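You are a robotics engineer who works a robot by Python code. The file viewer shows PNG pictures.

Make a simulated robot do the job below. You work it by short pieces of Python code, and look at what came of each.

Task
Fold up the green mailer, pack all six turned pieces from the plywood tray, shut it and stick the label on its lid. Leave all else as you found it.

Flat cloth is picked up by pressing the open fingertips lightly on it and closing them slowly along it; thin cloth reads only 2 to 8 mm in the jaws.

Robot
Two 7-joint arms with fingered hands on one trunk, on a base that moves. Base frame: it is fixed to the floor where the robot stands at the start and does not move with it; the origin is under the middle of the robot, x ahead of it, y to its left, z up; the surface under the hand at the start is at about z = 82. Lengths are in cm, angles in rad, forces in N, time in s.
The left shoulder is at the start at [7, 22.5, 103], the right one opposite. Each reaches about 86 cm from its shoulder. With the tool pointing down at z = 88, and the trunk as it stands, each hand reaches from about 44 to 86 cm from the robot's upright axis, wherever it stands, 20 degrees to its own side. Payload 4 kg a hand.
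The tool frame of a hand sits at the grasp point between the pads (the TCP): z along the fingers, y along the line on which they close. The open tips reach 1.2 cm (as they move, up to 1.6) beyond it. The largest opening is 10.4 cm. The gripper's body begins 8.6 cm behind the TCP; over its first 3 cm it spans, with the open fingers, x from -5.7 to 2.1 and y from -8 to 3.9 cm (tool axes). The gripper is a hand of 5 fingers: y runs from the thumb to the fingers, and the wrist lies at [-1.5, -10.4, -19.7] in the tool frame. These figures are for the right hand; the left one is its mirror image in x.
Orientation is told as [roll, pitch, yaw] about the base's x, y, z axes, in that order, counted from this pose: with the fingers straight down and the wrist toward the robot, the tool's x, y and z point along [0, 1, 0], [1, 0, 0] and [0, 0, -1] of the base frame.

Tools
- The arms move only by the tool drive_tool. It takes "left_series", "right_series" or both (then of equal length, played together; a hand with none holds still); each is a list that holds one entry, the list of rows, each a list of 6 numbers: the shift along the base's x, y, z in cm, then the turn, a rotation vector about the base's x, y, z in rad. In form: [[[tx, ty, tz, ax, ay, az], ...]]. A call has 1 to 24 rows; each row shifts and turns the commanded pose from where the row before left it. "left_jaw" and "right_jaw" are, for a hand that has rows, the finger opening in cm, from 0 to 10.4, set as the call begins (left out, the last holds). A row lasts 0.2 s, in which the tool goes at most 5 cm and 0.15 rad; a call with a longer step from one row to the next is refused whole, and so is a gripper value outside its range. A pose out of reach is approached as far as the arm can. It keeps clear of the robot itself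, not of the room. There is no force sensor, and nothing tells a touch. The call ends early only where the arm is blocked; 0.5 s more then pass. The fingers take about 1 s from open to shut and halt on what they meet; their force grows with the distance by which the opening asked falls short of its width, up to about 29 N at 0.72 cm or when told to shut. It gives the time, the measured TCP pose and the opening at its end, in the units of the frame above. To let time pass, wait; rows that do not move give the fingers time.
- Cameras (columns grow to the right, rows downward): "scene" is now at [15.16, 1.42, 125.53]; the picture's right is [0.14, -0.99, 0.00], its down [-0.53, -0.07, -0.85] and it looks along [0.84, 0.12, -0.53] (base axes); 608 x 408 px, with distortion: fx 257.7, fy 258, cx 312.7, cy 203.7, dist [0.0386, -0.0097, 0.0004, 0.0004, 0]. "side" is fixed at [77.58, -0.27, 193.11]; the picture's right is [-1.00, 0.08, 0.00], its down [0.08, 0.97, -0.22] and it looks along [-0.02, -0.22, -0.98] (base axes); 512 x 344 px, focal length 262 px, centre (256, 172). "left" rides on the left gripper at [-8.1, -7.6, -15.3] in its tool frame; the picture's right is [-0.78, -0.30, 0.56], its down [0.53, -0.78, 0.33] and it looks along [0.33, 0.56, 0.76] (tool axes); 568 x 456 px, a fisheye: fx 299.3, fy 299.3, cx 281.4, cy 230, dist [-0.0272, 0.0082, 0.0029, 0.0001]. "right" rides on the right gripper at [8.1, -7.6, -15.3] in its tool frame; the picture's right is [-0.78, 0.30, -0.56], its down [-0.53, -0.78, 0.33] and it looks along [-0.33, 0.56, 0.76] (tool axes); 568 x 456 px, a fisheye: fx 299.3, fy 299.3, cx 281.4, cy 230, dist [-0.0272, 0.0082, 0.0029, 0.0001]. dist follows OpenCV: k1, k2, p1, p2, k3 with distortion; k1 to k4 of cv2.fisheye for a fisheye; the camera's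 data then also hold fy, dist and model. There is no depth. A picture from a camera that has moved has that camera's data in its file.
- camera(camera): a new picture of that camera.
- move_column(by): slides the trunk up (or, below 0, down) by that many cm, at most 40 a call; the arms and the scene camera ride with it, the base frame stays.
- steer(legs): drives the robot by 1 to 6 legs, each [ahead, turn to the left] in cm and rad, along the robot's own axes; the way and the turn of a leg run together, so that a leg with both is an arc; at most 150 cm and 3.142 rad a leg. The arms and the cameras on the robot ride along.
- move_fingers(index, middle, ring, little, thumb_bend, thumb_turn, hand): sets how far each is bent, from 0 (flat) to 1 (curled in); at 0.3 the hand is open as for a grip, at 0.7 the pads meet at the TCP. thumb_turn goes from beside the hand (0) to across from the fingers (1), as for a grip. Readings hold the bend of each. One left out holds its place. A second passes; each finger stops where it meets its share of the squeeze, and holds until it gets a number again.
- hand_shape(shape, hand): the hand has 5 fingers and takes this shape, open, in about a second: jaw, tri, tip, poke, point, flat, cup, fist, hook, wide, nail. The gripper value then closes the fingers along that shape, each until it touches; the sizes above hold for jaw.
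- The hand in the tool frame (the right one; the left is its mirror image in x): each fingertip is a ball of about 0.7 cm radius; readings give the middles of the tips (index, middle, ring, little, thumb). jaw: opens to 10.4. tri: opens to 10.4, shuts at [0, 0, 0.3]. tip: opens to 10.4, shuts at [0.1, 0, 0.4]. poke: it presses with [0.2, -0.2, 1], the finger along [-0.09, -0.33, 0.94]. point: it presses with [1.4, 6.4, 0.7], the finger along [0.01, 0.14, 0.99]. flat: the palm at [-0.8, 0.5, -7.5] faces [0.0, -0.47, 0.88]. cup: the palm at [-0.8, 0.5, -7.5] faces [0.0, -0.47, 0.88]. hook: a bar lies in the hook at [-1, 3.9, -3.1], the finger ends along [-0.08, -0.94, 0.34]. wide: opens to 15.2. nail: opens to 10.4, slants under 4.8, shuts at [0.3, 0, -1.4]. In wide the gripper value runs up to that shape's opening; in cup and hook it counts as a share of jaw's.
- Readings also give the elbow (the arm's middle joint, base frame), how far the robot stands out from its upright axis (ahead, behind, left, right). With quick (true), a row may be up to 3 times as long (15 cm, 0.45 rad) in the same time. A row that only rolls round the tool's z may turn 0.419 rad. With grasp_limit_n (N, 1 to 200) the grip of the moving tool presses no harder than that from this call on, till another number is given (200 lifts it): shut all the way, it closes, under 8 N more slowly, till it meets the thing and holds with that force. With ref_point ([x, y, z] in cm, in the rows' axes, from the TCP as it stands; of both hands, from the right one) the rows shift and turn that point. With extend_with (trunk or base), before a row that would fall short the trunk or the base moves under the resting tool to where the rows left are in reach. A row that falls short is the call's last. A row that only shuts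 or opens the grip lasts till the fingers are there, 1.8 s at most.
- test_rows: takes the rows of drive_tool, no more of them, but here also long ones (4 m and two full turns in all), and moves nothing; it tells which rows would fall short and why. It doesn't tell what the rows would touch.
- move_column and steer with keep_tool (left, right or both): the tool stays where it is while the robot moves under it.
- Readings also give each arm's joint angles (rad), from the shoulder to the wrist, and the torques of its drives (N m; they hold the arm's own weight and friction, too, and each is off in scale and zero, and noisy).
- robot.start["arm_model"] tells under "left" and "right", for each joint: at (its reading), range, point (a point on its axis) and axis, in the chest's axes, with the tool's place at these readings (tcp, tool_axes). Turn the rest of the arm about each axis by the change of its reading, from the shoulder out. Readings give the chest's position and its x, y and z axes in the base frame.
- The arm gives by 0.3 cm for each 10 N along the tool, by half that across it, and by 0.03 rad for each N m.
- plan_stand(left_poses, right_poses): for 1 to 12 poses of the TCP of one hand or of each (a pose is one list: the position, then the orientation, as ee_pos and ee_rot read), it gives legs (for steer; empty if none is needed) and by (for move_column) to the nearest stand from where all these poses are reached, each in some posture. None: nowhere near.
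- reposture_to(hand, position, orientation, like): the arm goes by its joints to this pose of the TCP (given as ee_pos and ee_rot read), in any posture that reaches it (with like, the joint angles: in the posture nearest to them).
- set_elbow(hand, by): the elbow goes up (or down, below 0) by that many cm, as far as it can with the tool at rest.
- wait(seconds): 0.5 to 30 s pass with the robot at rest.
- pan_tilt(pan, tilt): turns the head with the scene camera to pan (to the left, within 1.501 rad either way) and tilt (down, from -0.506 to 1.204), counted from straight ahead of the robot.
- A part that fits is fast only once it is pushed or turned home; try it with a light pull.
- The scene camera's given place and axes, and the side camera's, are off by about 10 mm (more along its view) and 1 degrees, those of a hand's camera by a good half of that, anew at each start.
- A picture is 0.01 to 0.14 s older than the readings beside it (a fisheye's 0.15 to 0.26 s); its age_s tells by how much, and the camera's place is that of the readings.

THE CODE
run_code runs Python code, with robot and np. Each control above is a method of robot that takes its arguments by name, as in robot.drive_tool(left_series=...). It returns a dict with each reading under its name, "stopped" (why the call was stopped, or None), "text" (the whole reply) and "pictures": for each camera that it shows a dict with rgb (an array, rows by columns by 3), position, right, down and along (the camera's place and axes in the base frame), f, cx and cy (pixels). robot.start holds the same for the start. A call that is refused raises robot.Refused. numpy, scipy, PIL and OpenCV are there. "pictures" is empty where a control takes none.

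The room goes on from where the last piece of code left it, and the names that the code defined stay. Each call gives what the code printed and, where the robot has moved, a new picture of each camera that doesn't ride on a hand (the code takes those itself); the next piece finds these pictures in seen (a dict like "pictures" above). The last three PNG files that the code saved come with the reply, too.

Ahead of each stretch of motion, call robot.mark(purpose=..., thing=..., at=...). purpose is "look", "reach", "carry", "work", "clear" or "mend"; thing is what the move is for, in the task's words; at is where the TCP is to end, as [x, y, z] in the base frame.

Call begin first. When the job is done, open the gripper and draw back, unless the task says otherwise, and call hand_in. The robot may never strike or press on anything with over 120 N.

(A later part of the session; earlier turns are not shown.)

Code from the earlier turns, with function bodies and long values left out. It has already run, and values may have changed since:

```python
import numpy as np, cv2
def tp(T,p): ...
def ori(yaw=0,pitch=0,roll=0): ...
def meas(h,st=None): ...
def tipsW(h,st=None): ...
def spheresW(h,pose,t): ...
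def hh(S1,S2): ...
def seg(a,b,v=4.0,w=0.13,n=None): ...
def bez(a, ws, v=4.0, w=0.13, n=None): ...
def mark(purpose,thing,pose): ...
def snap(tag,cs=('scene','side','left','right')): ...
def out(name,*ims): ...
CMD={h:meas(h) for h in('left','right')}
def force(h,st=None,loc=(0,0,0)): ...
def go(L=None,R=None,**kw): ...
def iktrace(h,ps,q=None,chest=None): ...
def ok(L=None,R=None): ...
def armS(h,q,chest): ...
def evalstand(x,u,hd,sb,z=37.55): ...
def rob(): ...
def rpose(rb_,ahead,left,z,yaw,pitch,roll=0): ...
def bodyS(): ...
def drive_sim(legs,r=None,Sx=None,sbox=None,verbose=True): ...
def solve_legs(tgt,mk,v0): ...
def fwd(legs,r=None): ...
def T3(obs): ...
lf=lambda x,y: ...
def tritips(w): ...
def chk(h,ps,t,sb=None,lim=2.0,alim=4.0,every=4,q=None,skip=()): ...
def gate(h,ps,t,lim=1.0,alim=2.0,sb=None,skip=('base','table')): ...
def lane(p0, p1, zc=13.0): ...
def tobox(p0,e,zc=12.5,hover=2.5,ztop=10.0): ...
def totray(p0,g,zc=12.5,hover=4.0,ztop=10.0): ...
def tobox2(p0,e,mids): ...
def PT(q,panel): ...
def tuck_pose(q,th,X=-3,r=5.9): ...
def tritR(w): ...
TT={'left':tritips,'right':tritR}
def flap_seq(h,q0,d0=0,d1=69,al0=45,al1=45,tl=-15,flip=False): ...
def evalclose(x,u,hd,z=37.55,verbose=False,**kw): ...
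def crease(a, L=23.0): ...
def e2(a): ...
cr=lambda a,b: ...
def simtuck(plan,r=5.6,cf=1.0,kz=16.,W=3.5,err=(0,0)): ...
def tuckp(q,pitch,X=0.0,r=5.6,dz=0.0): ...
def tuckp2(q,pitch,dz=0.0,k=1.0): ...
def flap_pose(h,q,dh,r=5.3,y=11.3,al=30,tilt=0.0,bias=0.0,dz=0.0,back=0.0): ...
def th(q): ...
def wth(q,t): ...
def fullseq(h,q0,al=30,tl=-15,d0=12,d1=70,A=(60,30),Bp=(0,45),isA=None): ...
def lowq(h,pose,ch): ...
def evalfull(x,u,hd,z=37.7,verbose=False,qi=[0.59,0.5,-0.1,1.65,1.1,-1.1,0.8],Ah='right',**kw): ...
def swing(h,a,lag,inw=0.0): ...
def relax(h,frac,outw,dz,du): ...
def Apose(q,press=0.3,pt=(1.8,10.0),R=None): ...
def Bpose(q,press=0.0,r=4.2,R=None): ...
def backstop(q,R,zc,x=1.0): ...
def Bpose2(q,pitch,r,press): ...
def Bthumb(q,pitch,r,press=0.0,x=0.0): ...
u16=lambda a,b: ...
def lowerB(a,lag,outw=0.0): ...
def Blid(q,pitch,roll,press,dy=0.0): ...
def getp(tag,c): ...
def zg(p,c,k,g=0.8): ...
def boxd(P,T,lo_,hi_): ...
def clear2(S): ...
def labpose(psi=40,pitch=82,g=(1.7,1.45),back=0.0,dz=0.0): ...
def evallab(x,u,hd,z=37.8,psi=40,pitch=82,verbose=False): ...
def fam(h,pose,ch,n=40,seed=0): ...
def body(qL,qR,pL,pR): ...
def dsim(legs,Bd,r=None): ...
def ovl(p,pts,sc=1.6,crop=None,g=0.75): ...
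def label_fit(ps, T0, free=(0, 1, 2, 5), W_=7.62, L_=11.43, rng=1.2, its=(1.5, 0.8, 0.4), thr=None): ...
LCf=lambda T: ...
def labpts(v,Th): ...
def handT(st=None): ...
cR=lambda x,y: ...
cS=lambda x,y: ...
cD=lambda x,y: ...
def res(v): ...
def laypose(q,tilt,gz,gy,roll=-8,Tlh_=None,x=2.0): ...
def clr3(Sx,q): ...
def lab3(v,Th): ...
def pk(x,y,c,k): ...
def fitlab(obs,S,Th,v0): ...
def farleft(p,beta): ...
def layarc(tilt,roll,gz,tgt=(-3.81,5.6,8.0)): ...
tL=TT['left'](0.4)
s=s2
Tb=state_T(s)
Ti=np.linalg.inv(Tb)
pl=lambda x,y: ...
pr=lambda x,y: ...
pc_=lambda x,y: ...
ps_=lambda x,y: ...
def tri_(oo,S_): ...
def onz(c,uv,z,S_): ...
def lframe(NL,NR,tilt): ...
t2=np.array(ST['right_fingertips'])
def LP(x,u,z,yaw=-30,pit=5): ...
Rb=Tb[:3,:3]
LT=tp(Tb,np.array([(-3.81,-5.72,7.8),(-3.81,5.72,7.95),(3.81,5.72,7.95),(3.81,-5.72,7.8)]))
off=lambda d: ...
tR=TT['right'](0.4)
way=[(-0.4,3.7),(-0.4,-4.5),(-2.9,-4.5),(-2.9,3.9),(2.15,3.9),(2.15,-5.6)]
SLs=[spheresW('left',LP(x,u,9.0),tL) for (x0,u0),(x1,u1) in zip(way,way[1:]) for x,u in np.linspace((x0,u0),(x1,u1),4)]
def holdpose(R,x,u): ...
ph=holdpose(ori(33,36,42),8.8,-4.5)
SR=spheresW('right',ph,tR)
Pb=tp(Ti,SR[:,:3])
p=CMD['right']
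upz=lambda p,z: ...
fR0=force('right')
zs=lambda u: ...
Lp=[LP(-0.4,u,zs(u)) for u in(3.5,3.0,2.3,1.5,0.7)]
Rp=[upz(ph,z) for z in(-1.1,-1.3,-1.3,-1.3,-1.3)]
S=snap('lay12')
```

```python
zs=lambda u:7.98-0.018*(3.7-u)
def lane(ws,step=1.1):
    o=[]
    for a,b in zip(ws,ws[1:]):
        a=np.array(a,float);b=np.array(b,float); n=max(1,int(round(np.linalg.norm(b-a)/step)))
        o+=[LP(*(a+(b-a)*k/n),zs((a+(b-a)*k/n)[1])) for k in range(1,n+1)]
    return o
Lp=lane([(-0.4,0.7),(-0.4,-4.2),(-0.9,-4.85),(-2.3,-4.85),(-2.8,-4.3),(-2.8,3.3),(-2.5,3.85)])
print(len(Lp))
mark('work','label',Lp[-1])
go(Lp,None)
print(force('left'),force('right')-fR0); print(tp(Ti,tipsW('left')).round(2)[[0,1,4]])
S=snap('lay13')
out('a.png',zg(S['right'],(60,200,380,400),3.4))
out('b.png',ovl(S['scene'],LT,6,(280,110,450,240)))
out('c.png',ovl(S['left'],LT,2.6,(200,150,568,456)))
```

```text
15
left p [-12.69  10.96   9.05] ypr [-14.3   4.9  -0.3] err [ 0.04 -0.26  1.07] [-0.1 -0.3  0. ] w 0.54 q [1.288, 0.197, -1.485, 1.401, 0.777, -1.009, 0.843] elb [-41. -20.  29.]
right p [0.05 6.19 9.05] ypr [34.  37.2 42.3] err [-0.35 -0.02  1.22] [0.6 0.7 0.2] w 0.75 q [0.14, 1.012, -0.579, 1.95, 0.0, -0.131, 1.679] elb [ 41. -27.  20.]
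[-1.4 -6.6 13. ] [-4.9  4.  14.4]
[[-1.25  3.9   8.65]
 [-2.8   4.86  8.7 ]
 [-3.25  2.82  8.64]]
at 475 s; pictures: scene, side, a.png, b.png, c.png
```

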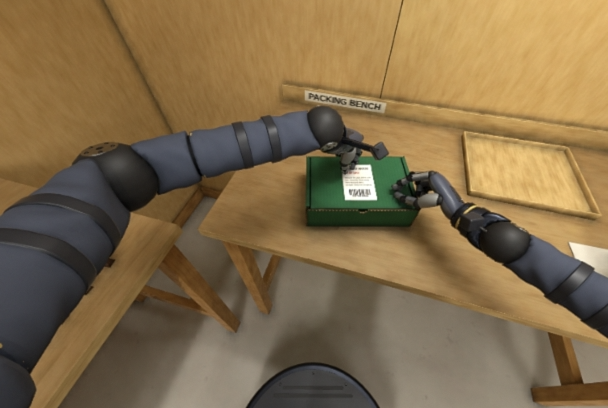

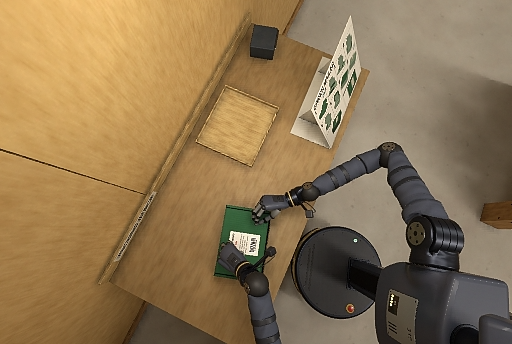

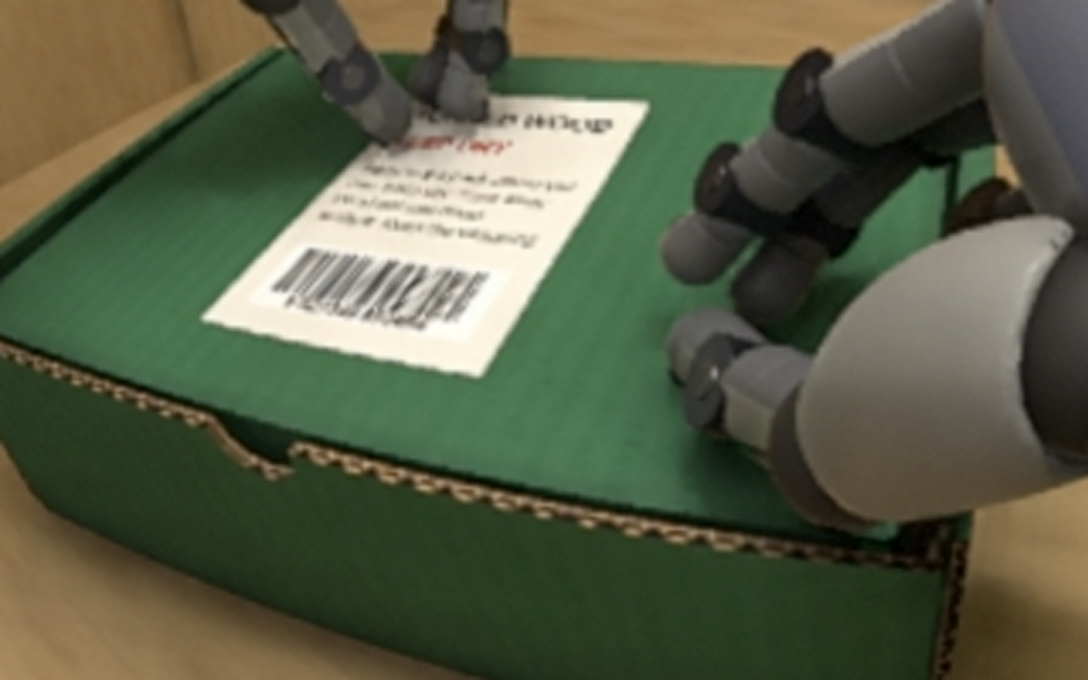

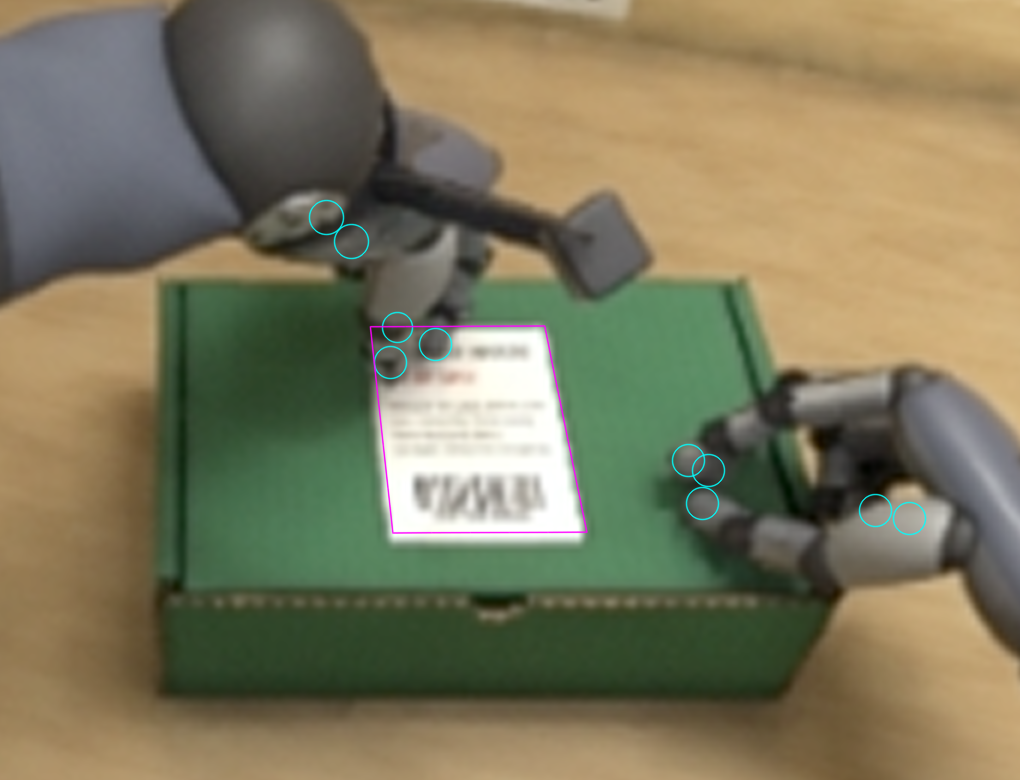

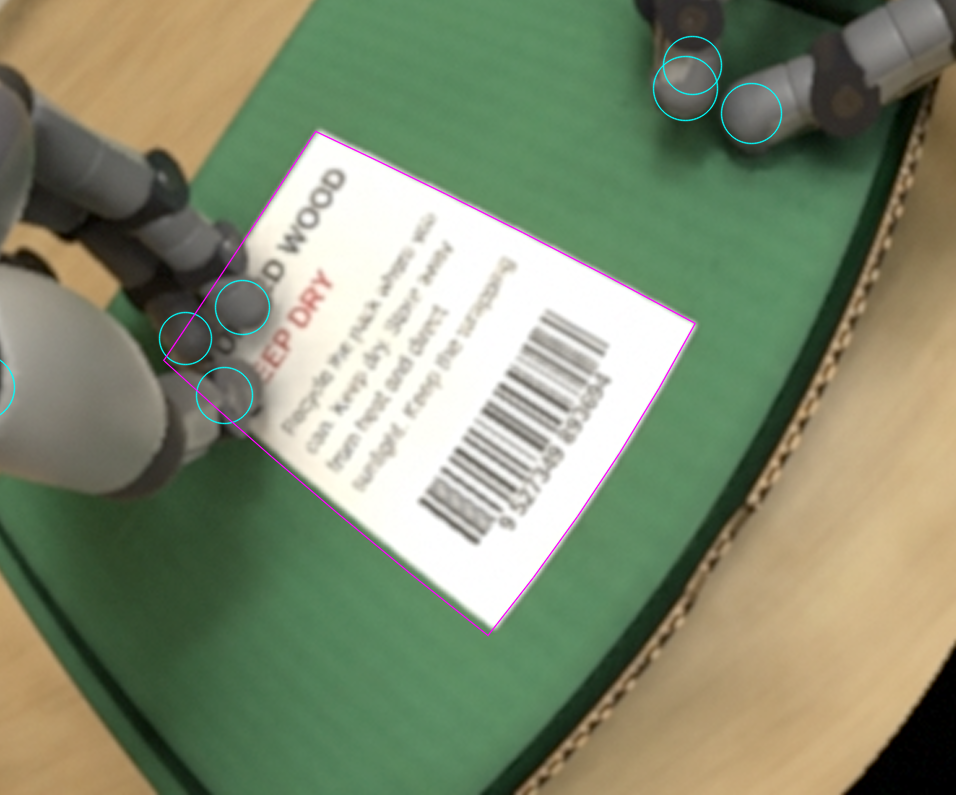

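```python
Lp=lane([(-2.5,3.85),(-1.8,4.1),(1.6,4.1),(2.2,3.6),(2.15,-4.6),(2.2,-5.7)])
print(len(Lp),min(hh(spheresW('left',(q[0]+[0,0,1],q[1]),tL),spheresW('right',meas('right'),tR)) for q in Lp))
mark('work','label',Lp[-1])
go(Lp,None)
print(force('left'),force('right')-fR0); print(tp(Ti,tipsW('left')).round(2)[[0,1,4]])
S=snap('lay14')
out('a.png',zg(S['right'],(60,200,380,400),3.4))
out('b.png',ovl(S['scene'],LT,6,(280,110,450,240)))
out('c.png',ovl(S['left'],LT,2.6,(150,100,568,456)))
```

```text
13 (2.8, 10, 0)
left p [-5.75  3.41  8.73] ypr [-14.2   5.3  -0.2] err [-0.11  0.13  0.92] [ 0.2 -0.2  0.2] w 0.73 q [1.239, 0.133, -1.529, 1.641, 0.6, -1.206, 1.107] elb [-39. -20.  27.]
right p [0.23 6.26 8.81] ypr [33.8 37.  42.1] err [-0.17  0.05  0.98] [0.6 0.5 0.1] w 0.48 q [0.134, 1.012, -0.576, 1.944, -0.002, -0.126, 1.679] elb [ 40. -27.  20.]
[-0.   4.3  9.2] [-1.3  2.8 15.5]
[[ 3.4  -5.23  8.33]
 [ 1.87 -4.25  8.38]
 [ 1.55 -6.44  8.37]]
at 478 s; pictures: scene, side, a.png, b.png, c.png
```

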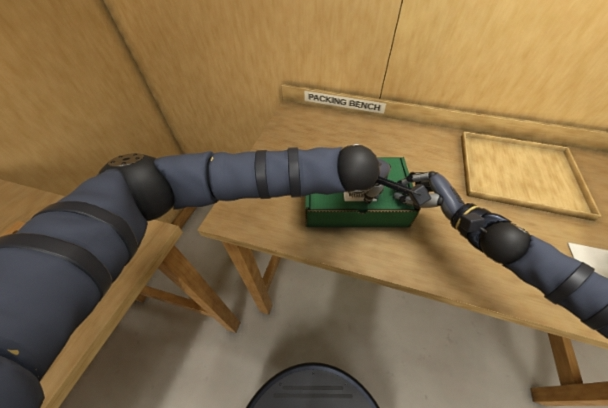

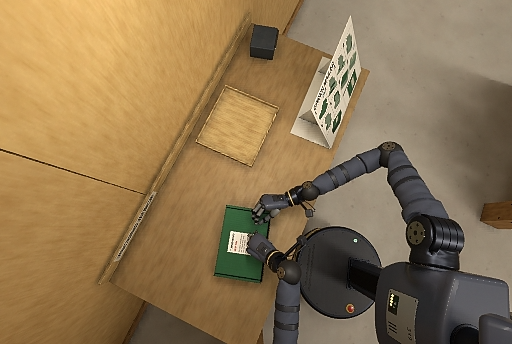

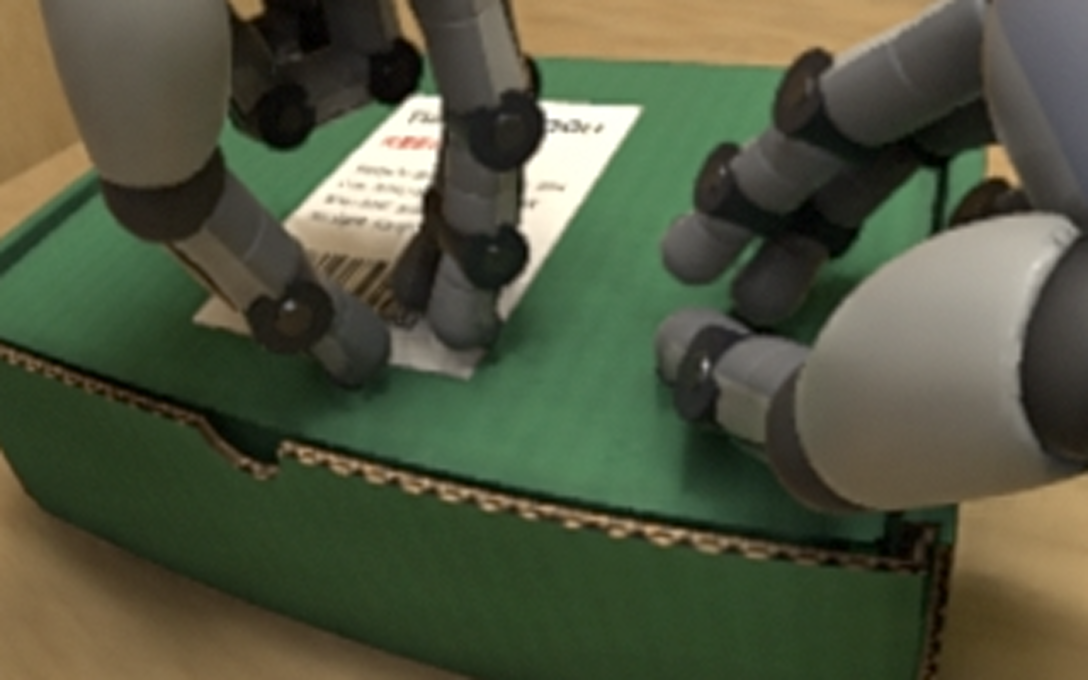

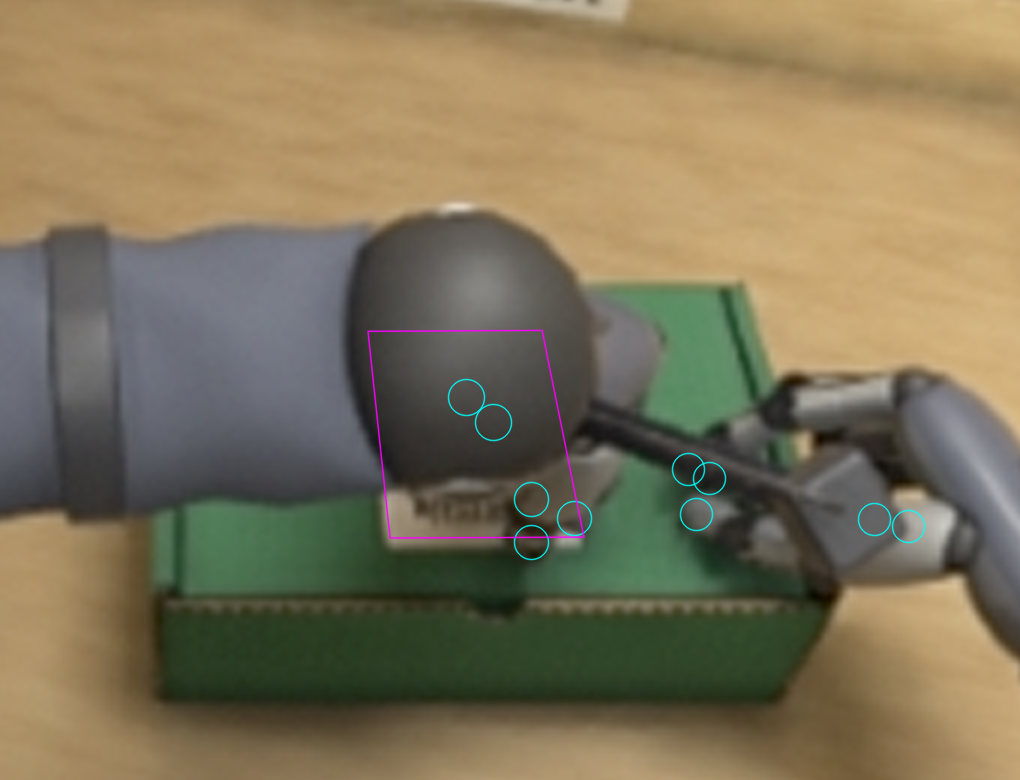

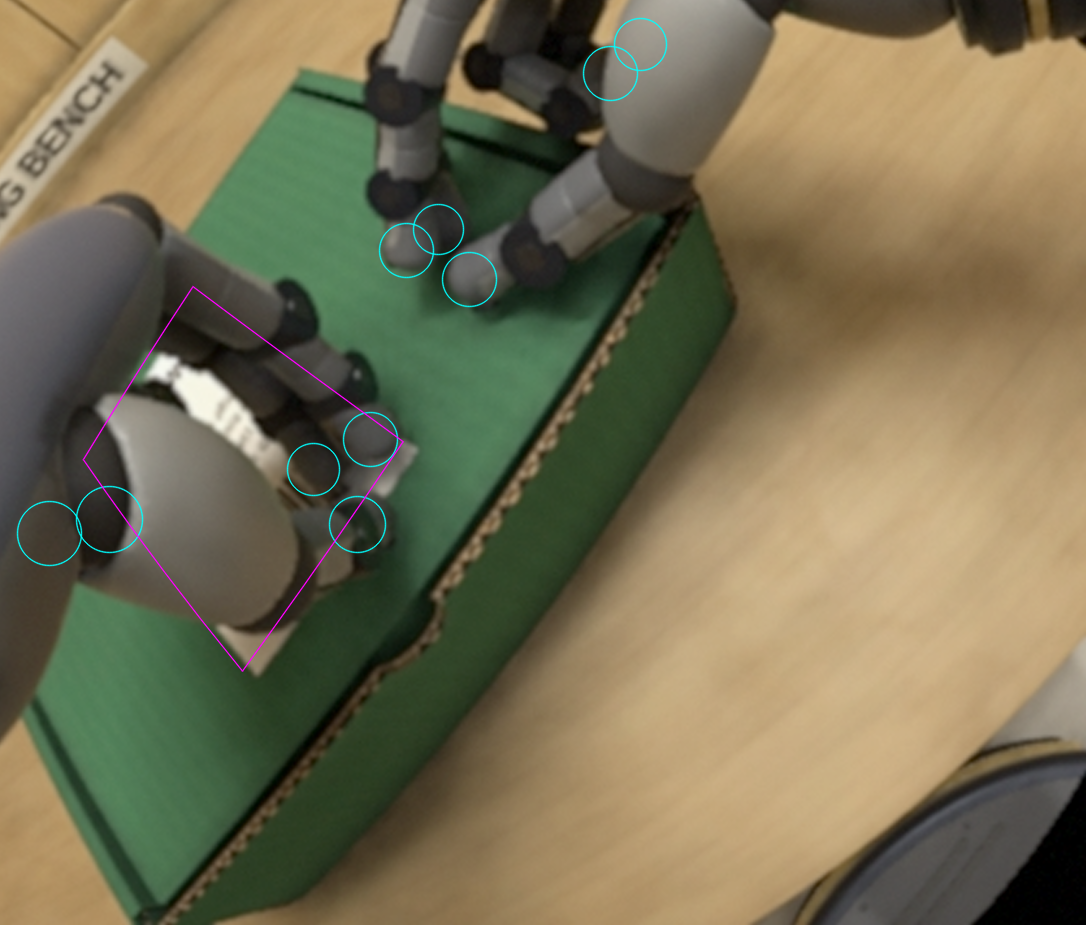

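```python
l0,r0=CMD['left'],CMD['right']
Lf=(np.array([-26.,-2,24]),ori(-5,12,0)); Rf=(np.array([13.,-3,22]),ori(33,38,35))
Lp=[upz(l0,1.3),upz(l0,3.2)]+bez(upz(l0,3.2),[(l0[0]+[-3,-1,12],l0[1]),Lf],n=8)
Rp=[upz(r0,1.5),upz(r0,3.6)]+bez(upz(r0,3.6),[(r0[0]+[3,-2,10],r0[1]),Rf],n=8)
chk('left',Lp[1:],TT['left'](7)); chk('right',Rp[1:],TT['right'](7))
print([hh(spheresW('left',a,TT['left'](w)),spheresW('right',b,TT['right'](w)))[0] for a,b,w in zip(Lp,Rp,[2,4,6,7,7,7,7,7,7,7])])
print([{k:round(float(v[0]),1) for k,v in clr3(spheresW('right',b,TT['right'](w)),s).items() if v[0]<2} for b,w in zip(Rp,[2,4,6,7])])
```

```text
0 [-5.6  3.3 11. ] [ 1.27  0.13 -1.51  1.66  0.64 -1.24  1.09] e 0.0 elb [-39. -20.  29.] mg 0.54 {'f': (1.8, 4)} 
  4 [-14.2   0.9  19.8] [ 1.39  0.39 -1.38  1.94  0.78 -1.36  1.09] e 0.0 elb [-47. -22.  33.] mg 0.57  
  8 [-26.  -2.  24.] [ 1.4   0.75 -1.28  2.17  0.83 -1.34  1.06] e 0.0 elb [-55. -31.  35.] mg 0.35  
  0 [ 0.4  6.2 11.4] [ 0.19  1.08 -0.61  2.01  0.05 -0.18  1.7 ] e 0.0 elb [ 41. -26.  22.] mg 0.51 {'f': (0.9, 4), 'l': (1.3, 4), 't': (1.5, 4)} 
  4 [ 6.   2.2 18. ] [-0.35  1.32 -0.03  2.23 -0.   -0.16  1.89] e 0.0 elb [ 46. -31.  30.] mg 0.28  
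  7 [11.2 -1.6 21.2] [-1.14  1.21  0.81  2.35  0.93 -0.08  0.94] e 0.0 elb [ 48. -39.  33.] mg 0.01  
  8 [13. -3. 22.] [-1.14  1.09  0.88  2.38  1.62 -0.16  0.22] e 0.0 elb [ 47. -42.  31.] mg 0.01  
[2.8, 2.6, 4.6, 7.7, 11.6, 15.9, 20.5, 25.2, 29.5, 33.0]
[{'f': 0.7, 'l': 0.2, 'oR': 1.2, 'sR': 1.1}, {'l': 1.9}, {}, {}]
at 478 s; pictures: none, as the robot has not moved
```

```python
Lf=(np.array([-22.,1,25]),ori(-3,15,0)); Rf=(np.array([9.,2,25]),ori(38,54,28))
Lp=[upz(l0,1.3),upz(l0,3.2)]+bez(upz(l0,3.2),[(l0[0]+[-3,-1,12],l0[1]),Lf],n=8)
Rp=[upz(r0,1.5),upz(r0,3.8)]+bez(upz(r0,3.8),[(r0[0]+[2,-1,11],ori(35,44,37)),Rf],n=8)
chk('left',Lp[1:],TT['left'](7)); chk('right',Rp[1:],TT['right'](7))
print([hh(spheresW('left',a,TT['left'](w)),spheresW('right',b,TT['right'](w)))[0] for a,b,w in zip(Lp,Rp,[2,4,6,7,7,7,7,7,7,7])])
print(len(Lp),len(Rp),ok(Lp,Rp))
```

```text
0 [-5.6  3.3 11. ] [ 1.27  0.13 -1.51  1.66  0.64 -1.24  1.09] e 0.0 elb [-39. -20.  29.] mg 0.54 {'f': (1.8, 4)} 
  4 [-12.2   2.1  19.7] [ 1.39  0.32 -1.39  1.88  0.75 -1.36  1.1 ] e 0.0 elb [-45. -21.  33.] mg 0.63  
  8 [-22.   1.  25.] [ 1.43  0.59 -1.31  2.08  0.73 -1.4   1.14] e 0.0 elb [-52. -27.  35.] mg 0.43  
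  0 [ 0.4  6.2 11.6] [ 0.19  1.08 -0.61  2.01  0.05 -0.19  1.7 ] e 0.0 elb [ 41. -26.  22.] mg 0.5 {'f': (1.1, 4), 'l': (1.5, 4), 't': (1.7, 4)} 
  4 [ 3.8  4.5 19. ] [-0.12  1.16 -0.21  2.21 -0.08 -0.24  1.77] e 0.0 elb [ 44. -30.  25.] mg 0.3  
  8 [ 9.  2. 25.] [-0.63  1.12  0.39  2.35 -0.16 -0.15  1.77] e 0.0 elb [ 46. -37.  26.] mg 0.17  
[2.8, 2.5, 4.0, 6.2, 8.9, 12.0, 15.5, 18.9, 22.1, 25.4]
10 10 True
at 478 s; pictures: scene, side
```

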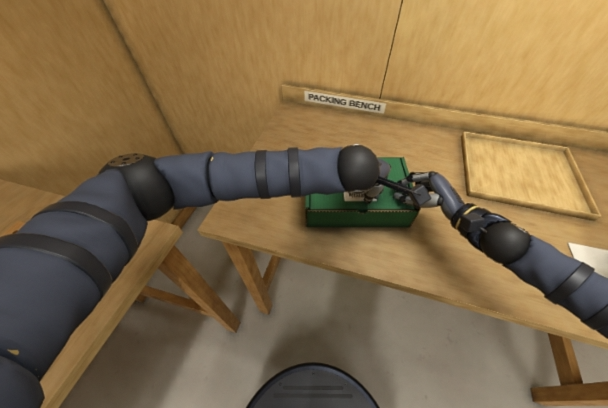

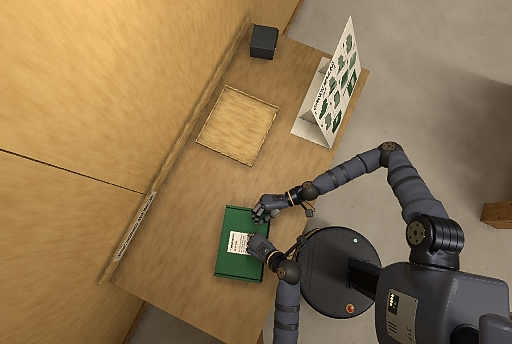

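```python
mark('clear','green mailer',Lf)
go(Lp[:4],Rp[:4],quiet=True)
SA=snap('out1')
go(Lp[4:],Rp[4:],lj=7,rj=7)
SB=snap('out2')
out('a.png',zg(SA['right'],(40,230,400,456),3.2))
out('b.png',zg(SB['scene'],(280,130,450,240),6,0.9))
out('c.png',zg(SB['left'],(250,150,568,456),2.6,0.9),zg(SB['side'],(195,190,285,292),7.8,0.9))
```

```text
left p [-22.01   0.95  24.93] ypr [-3.  14.8 -0.4] err [-0.01 -0.05 -0.07] [-0.2 -0.4  0. ] w 6.95 q [1.436, 0.593, -1.299, 2.091, 0.747, -1.407, 1.145] elb [-52. -26.  34.]
right p [ 8.8   1.8  25.13] ypr [37.7 53.9 27.8] err [-0.2  -0.2   0.13] [ 0.1 -0.2 -0.3] w 7.0 q [-0.656, 1.134, 0.426, 2.374, -0.168, -0.173, 1.784] elb [ 46. -36.  26.]
at 482 s; pictures: scene, side, a.png, b.png, c.png
```

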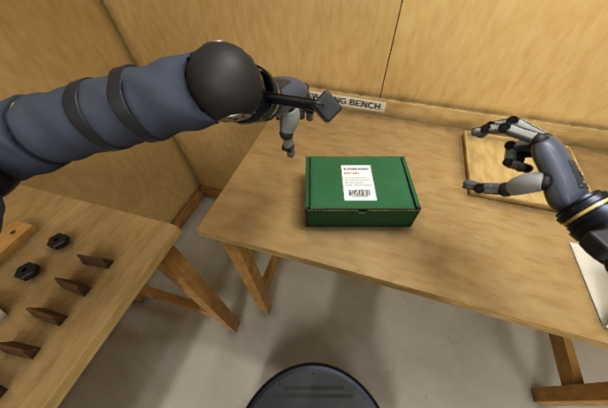

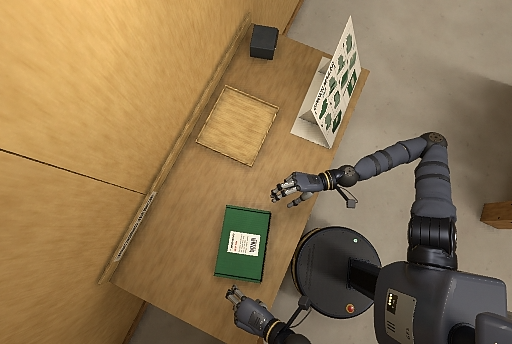

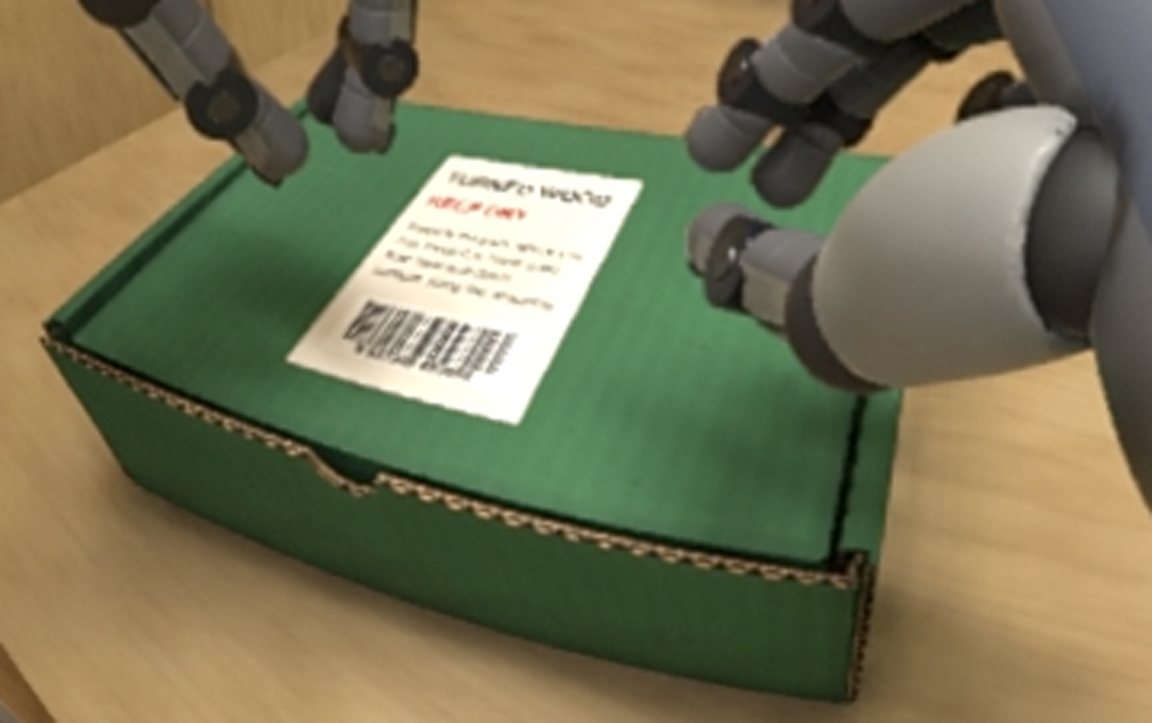

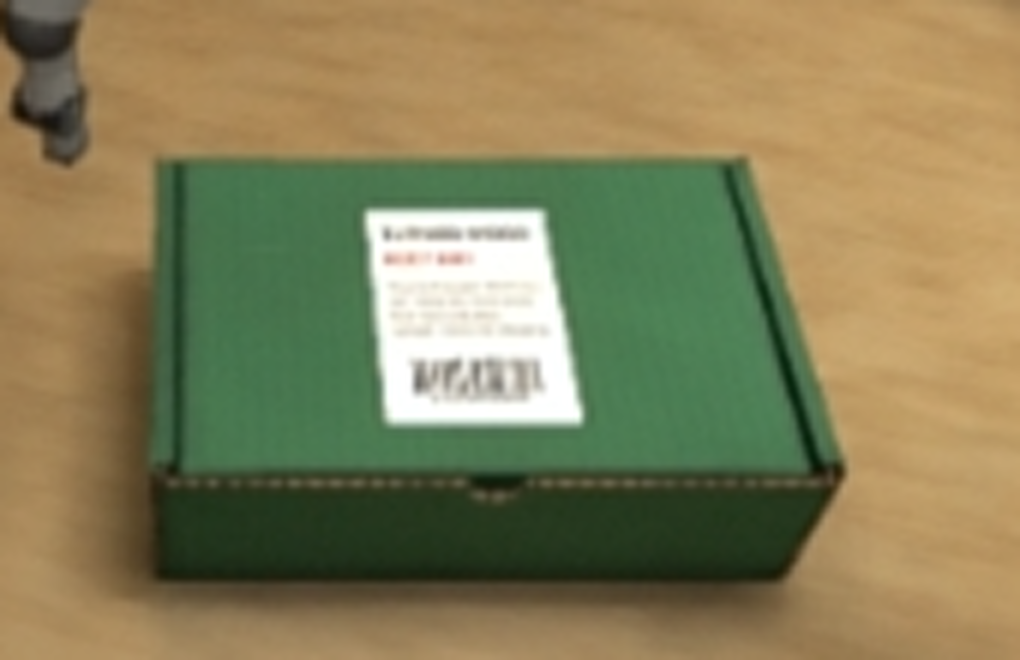

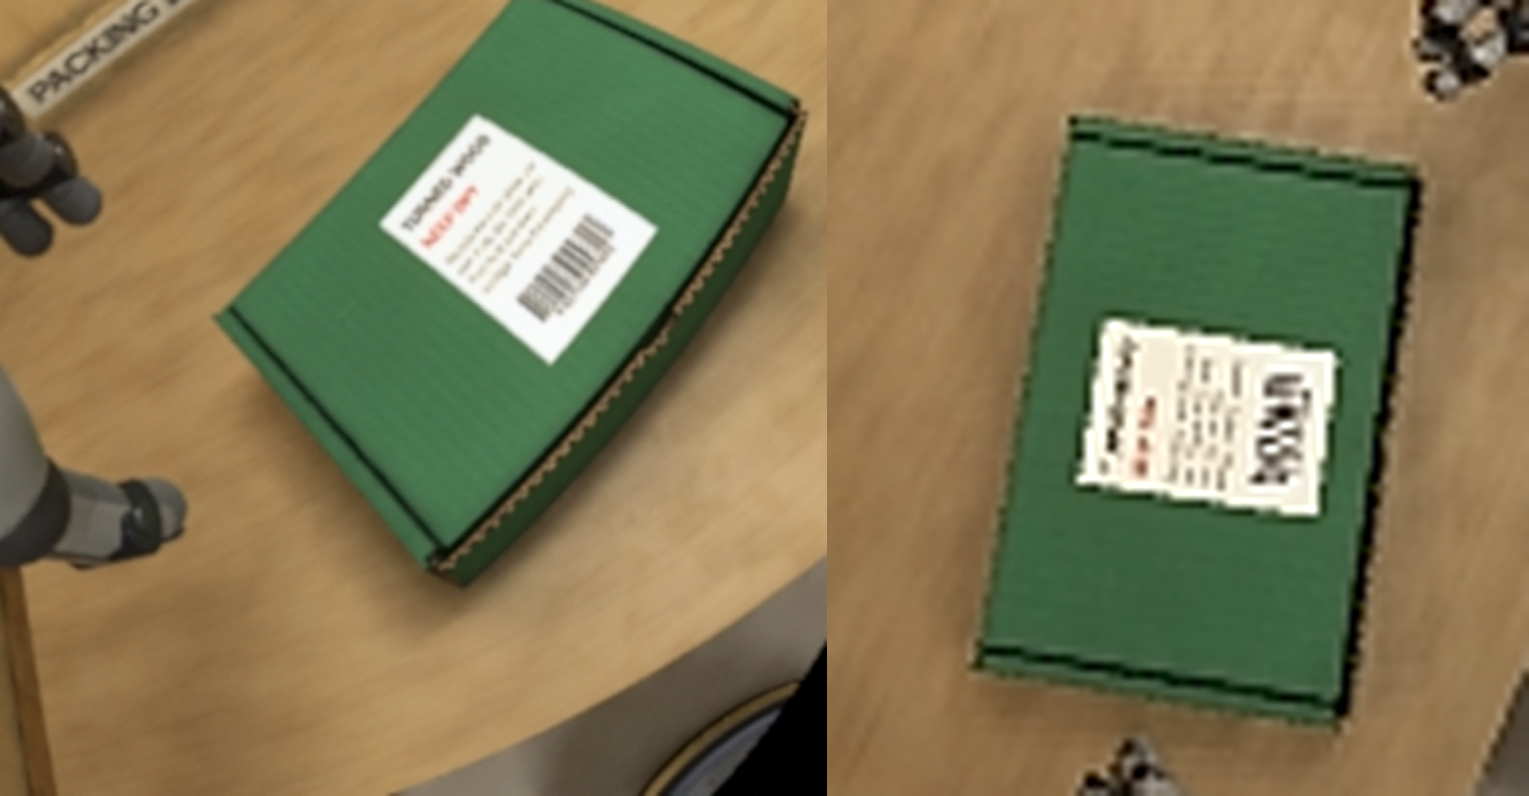

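```python
robot.wait(seconds=3)
pl2=robot.camera(camera='left')['pictures']['left']; sd2=robot.camera(camera='side')['pictures']['side']
sd0=robot.start['pictures']['side']
dd=np.abs(cv2.GaussianBlur(pl2['rgb'].astype(float),(0,0),1)-cv2.GaussianBlur(SB['left']['rgb'].astype(float),(0,0),1)).mean(2)
print('max change on box',dd[150:380,330:560].max().round(1))
out('a.png',zg(sd0,(90,0,390,344),2.6,1),zg(sd2,(90,0,390,344),2.6,1))
out('b.png',zg(pl2,(320,140,568,390),3.6,0.9))
```

```text
max change on box 22.0
at 485 s; pictures: scene, side, a.png, b.png
```

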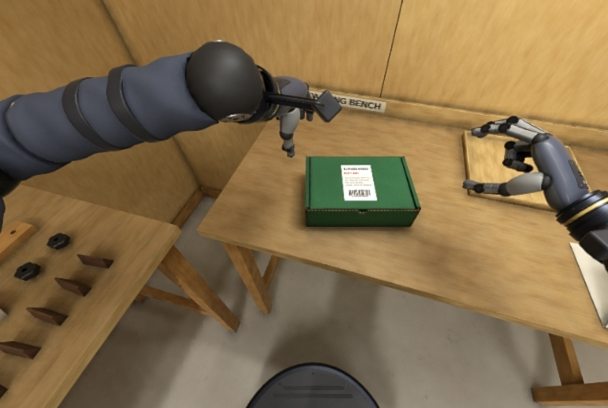

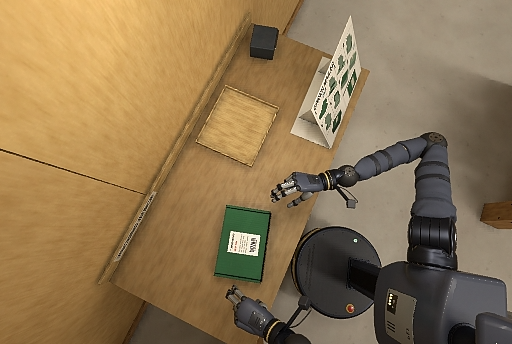

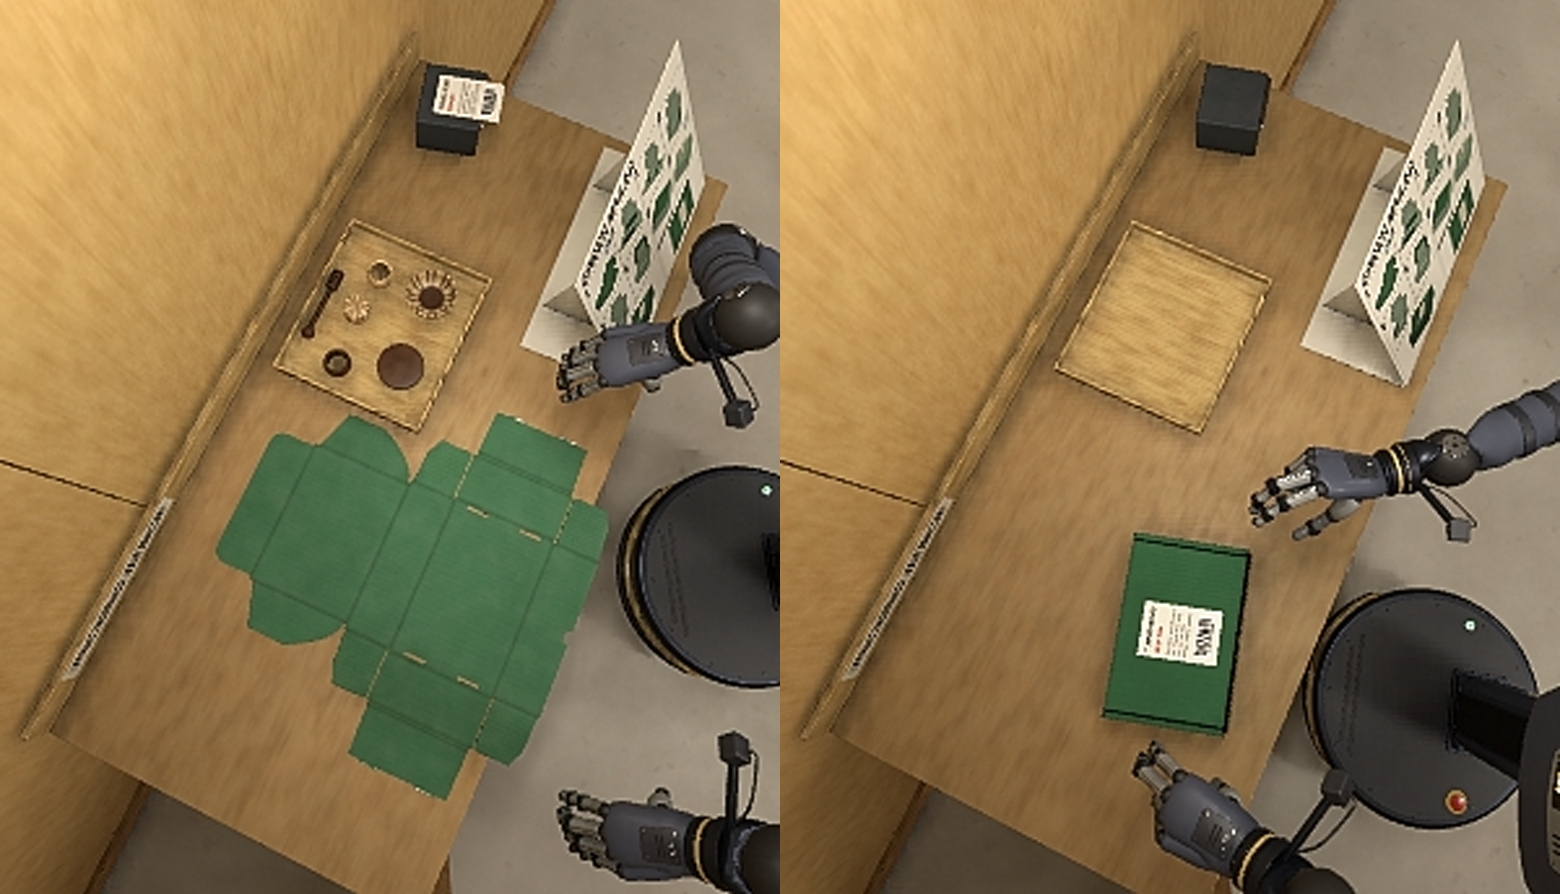

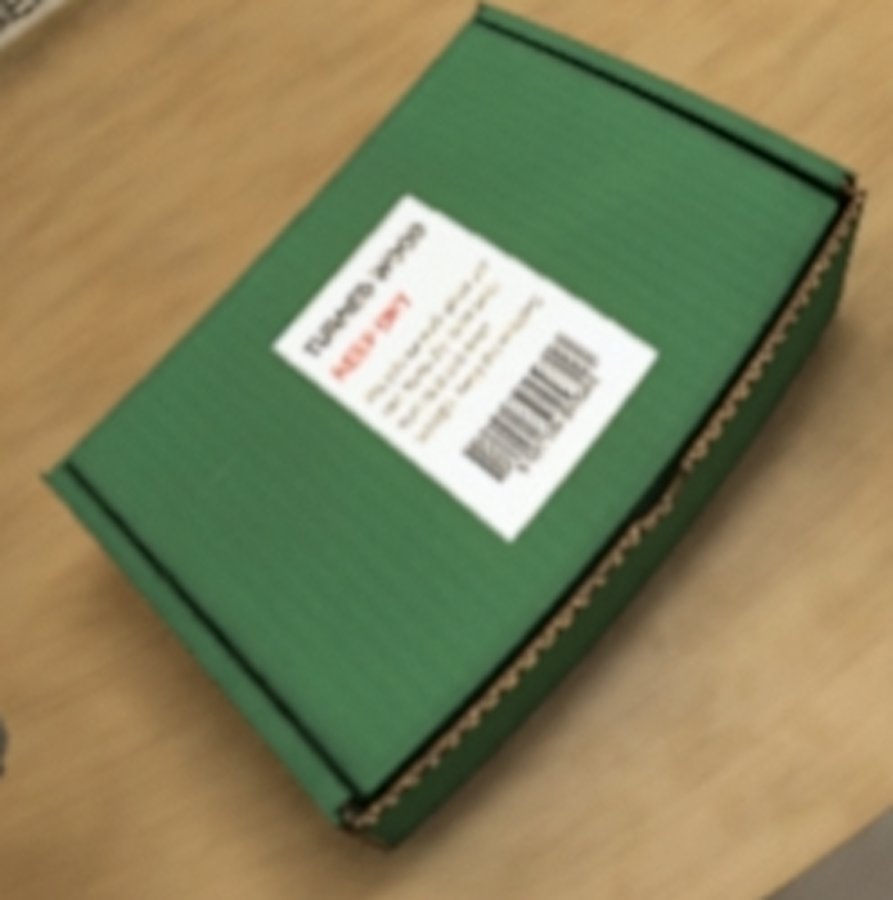

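Request:
hand_in()

```text
Handed in.
```

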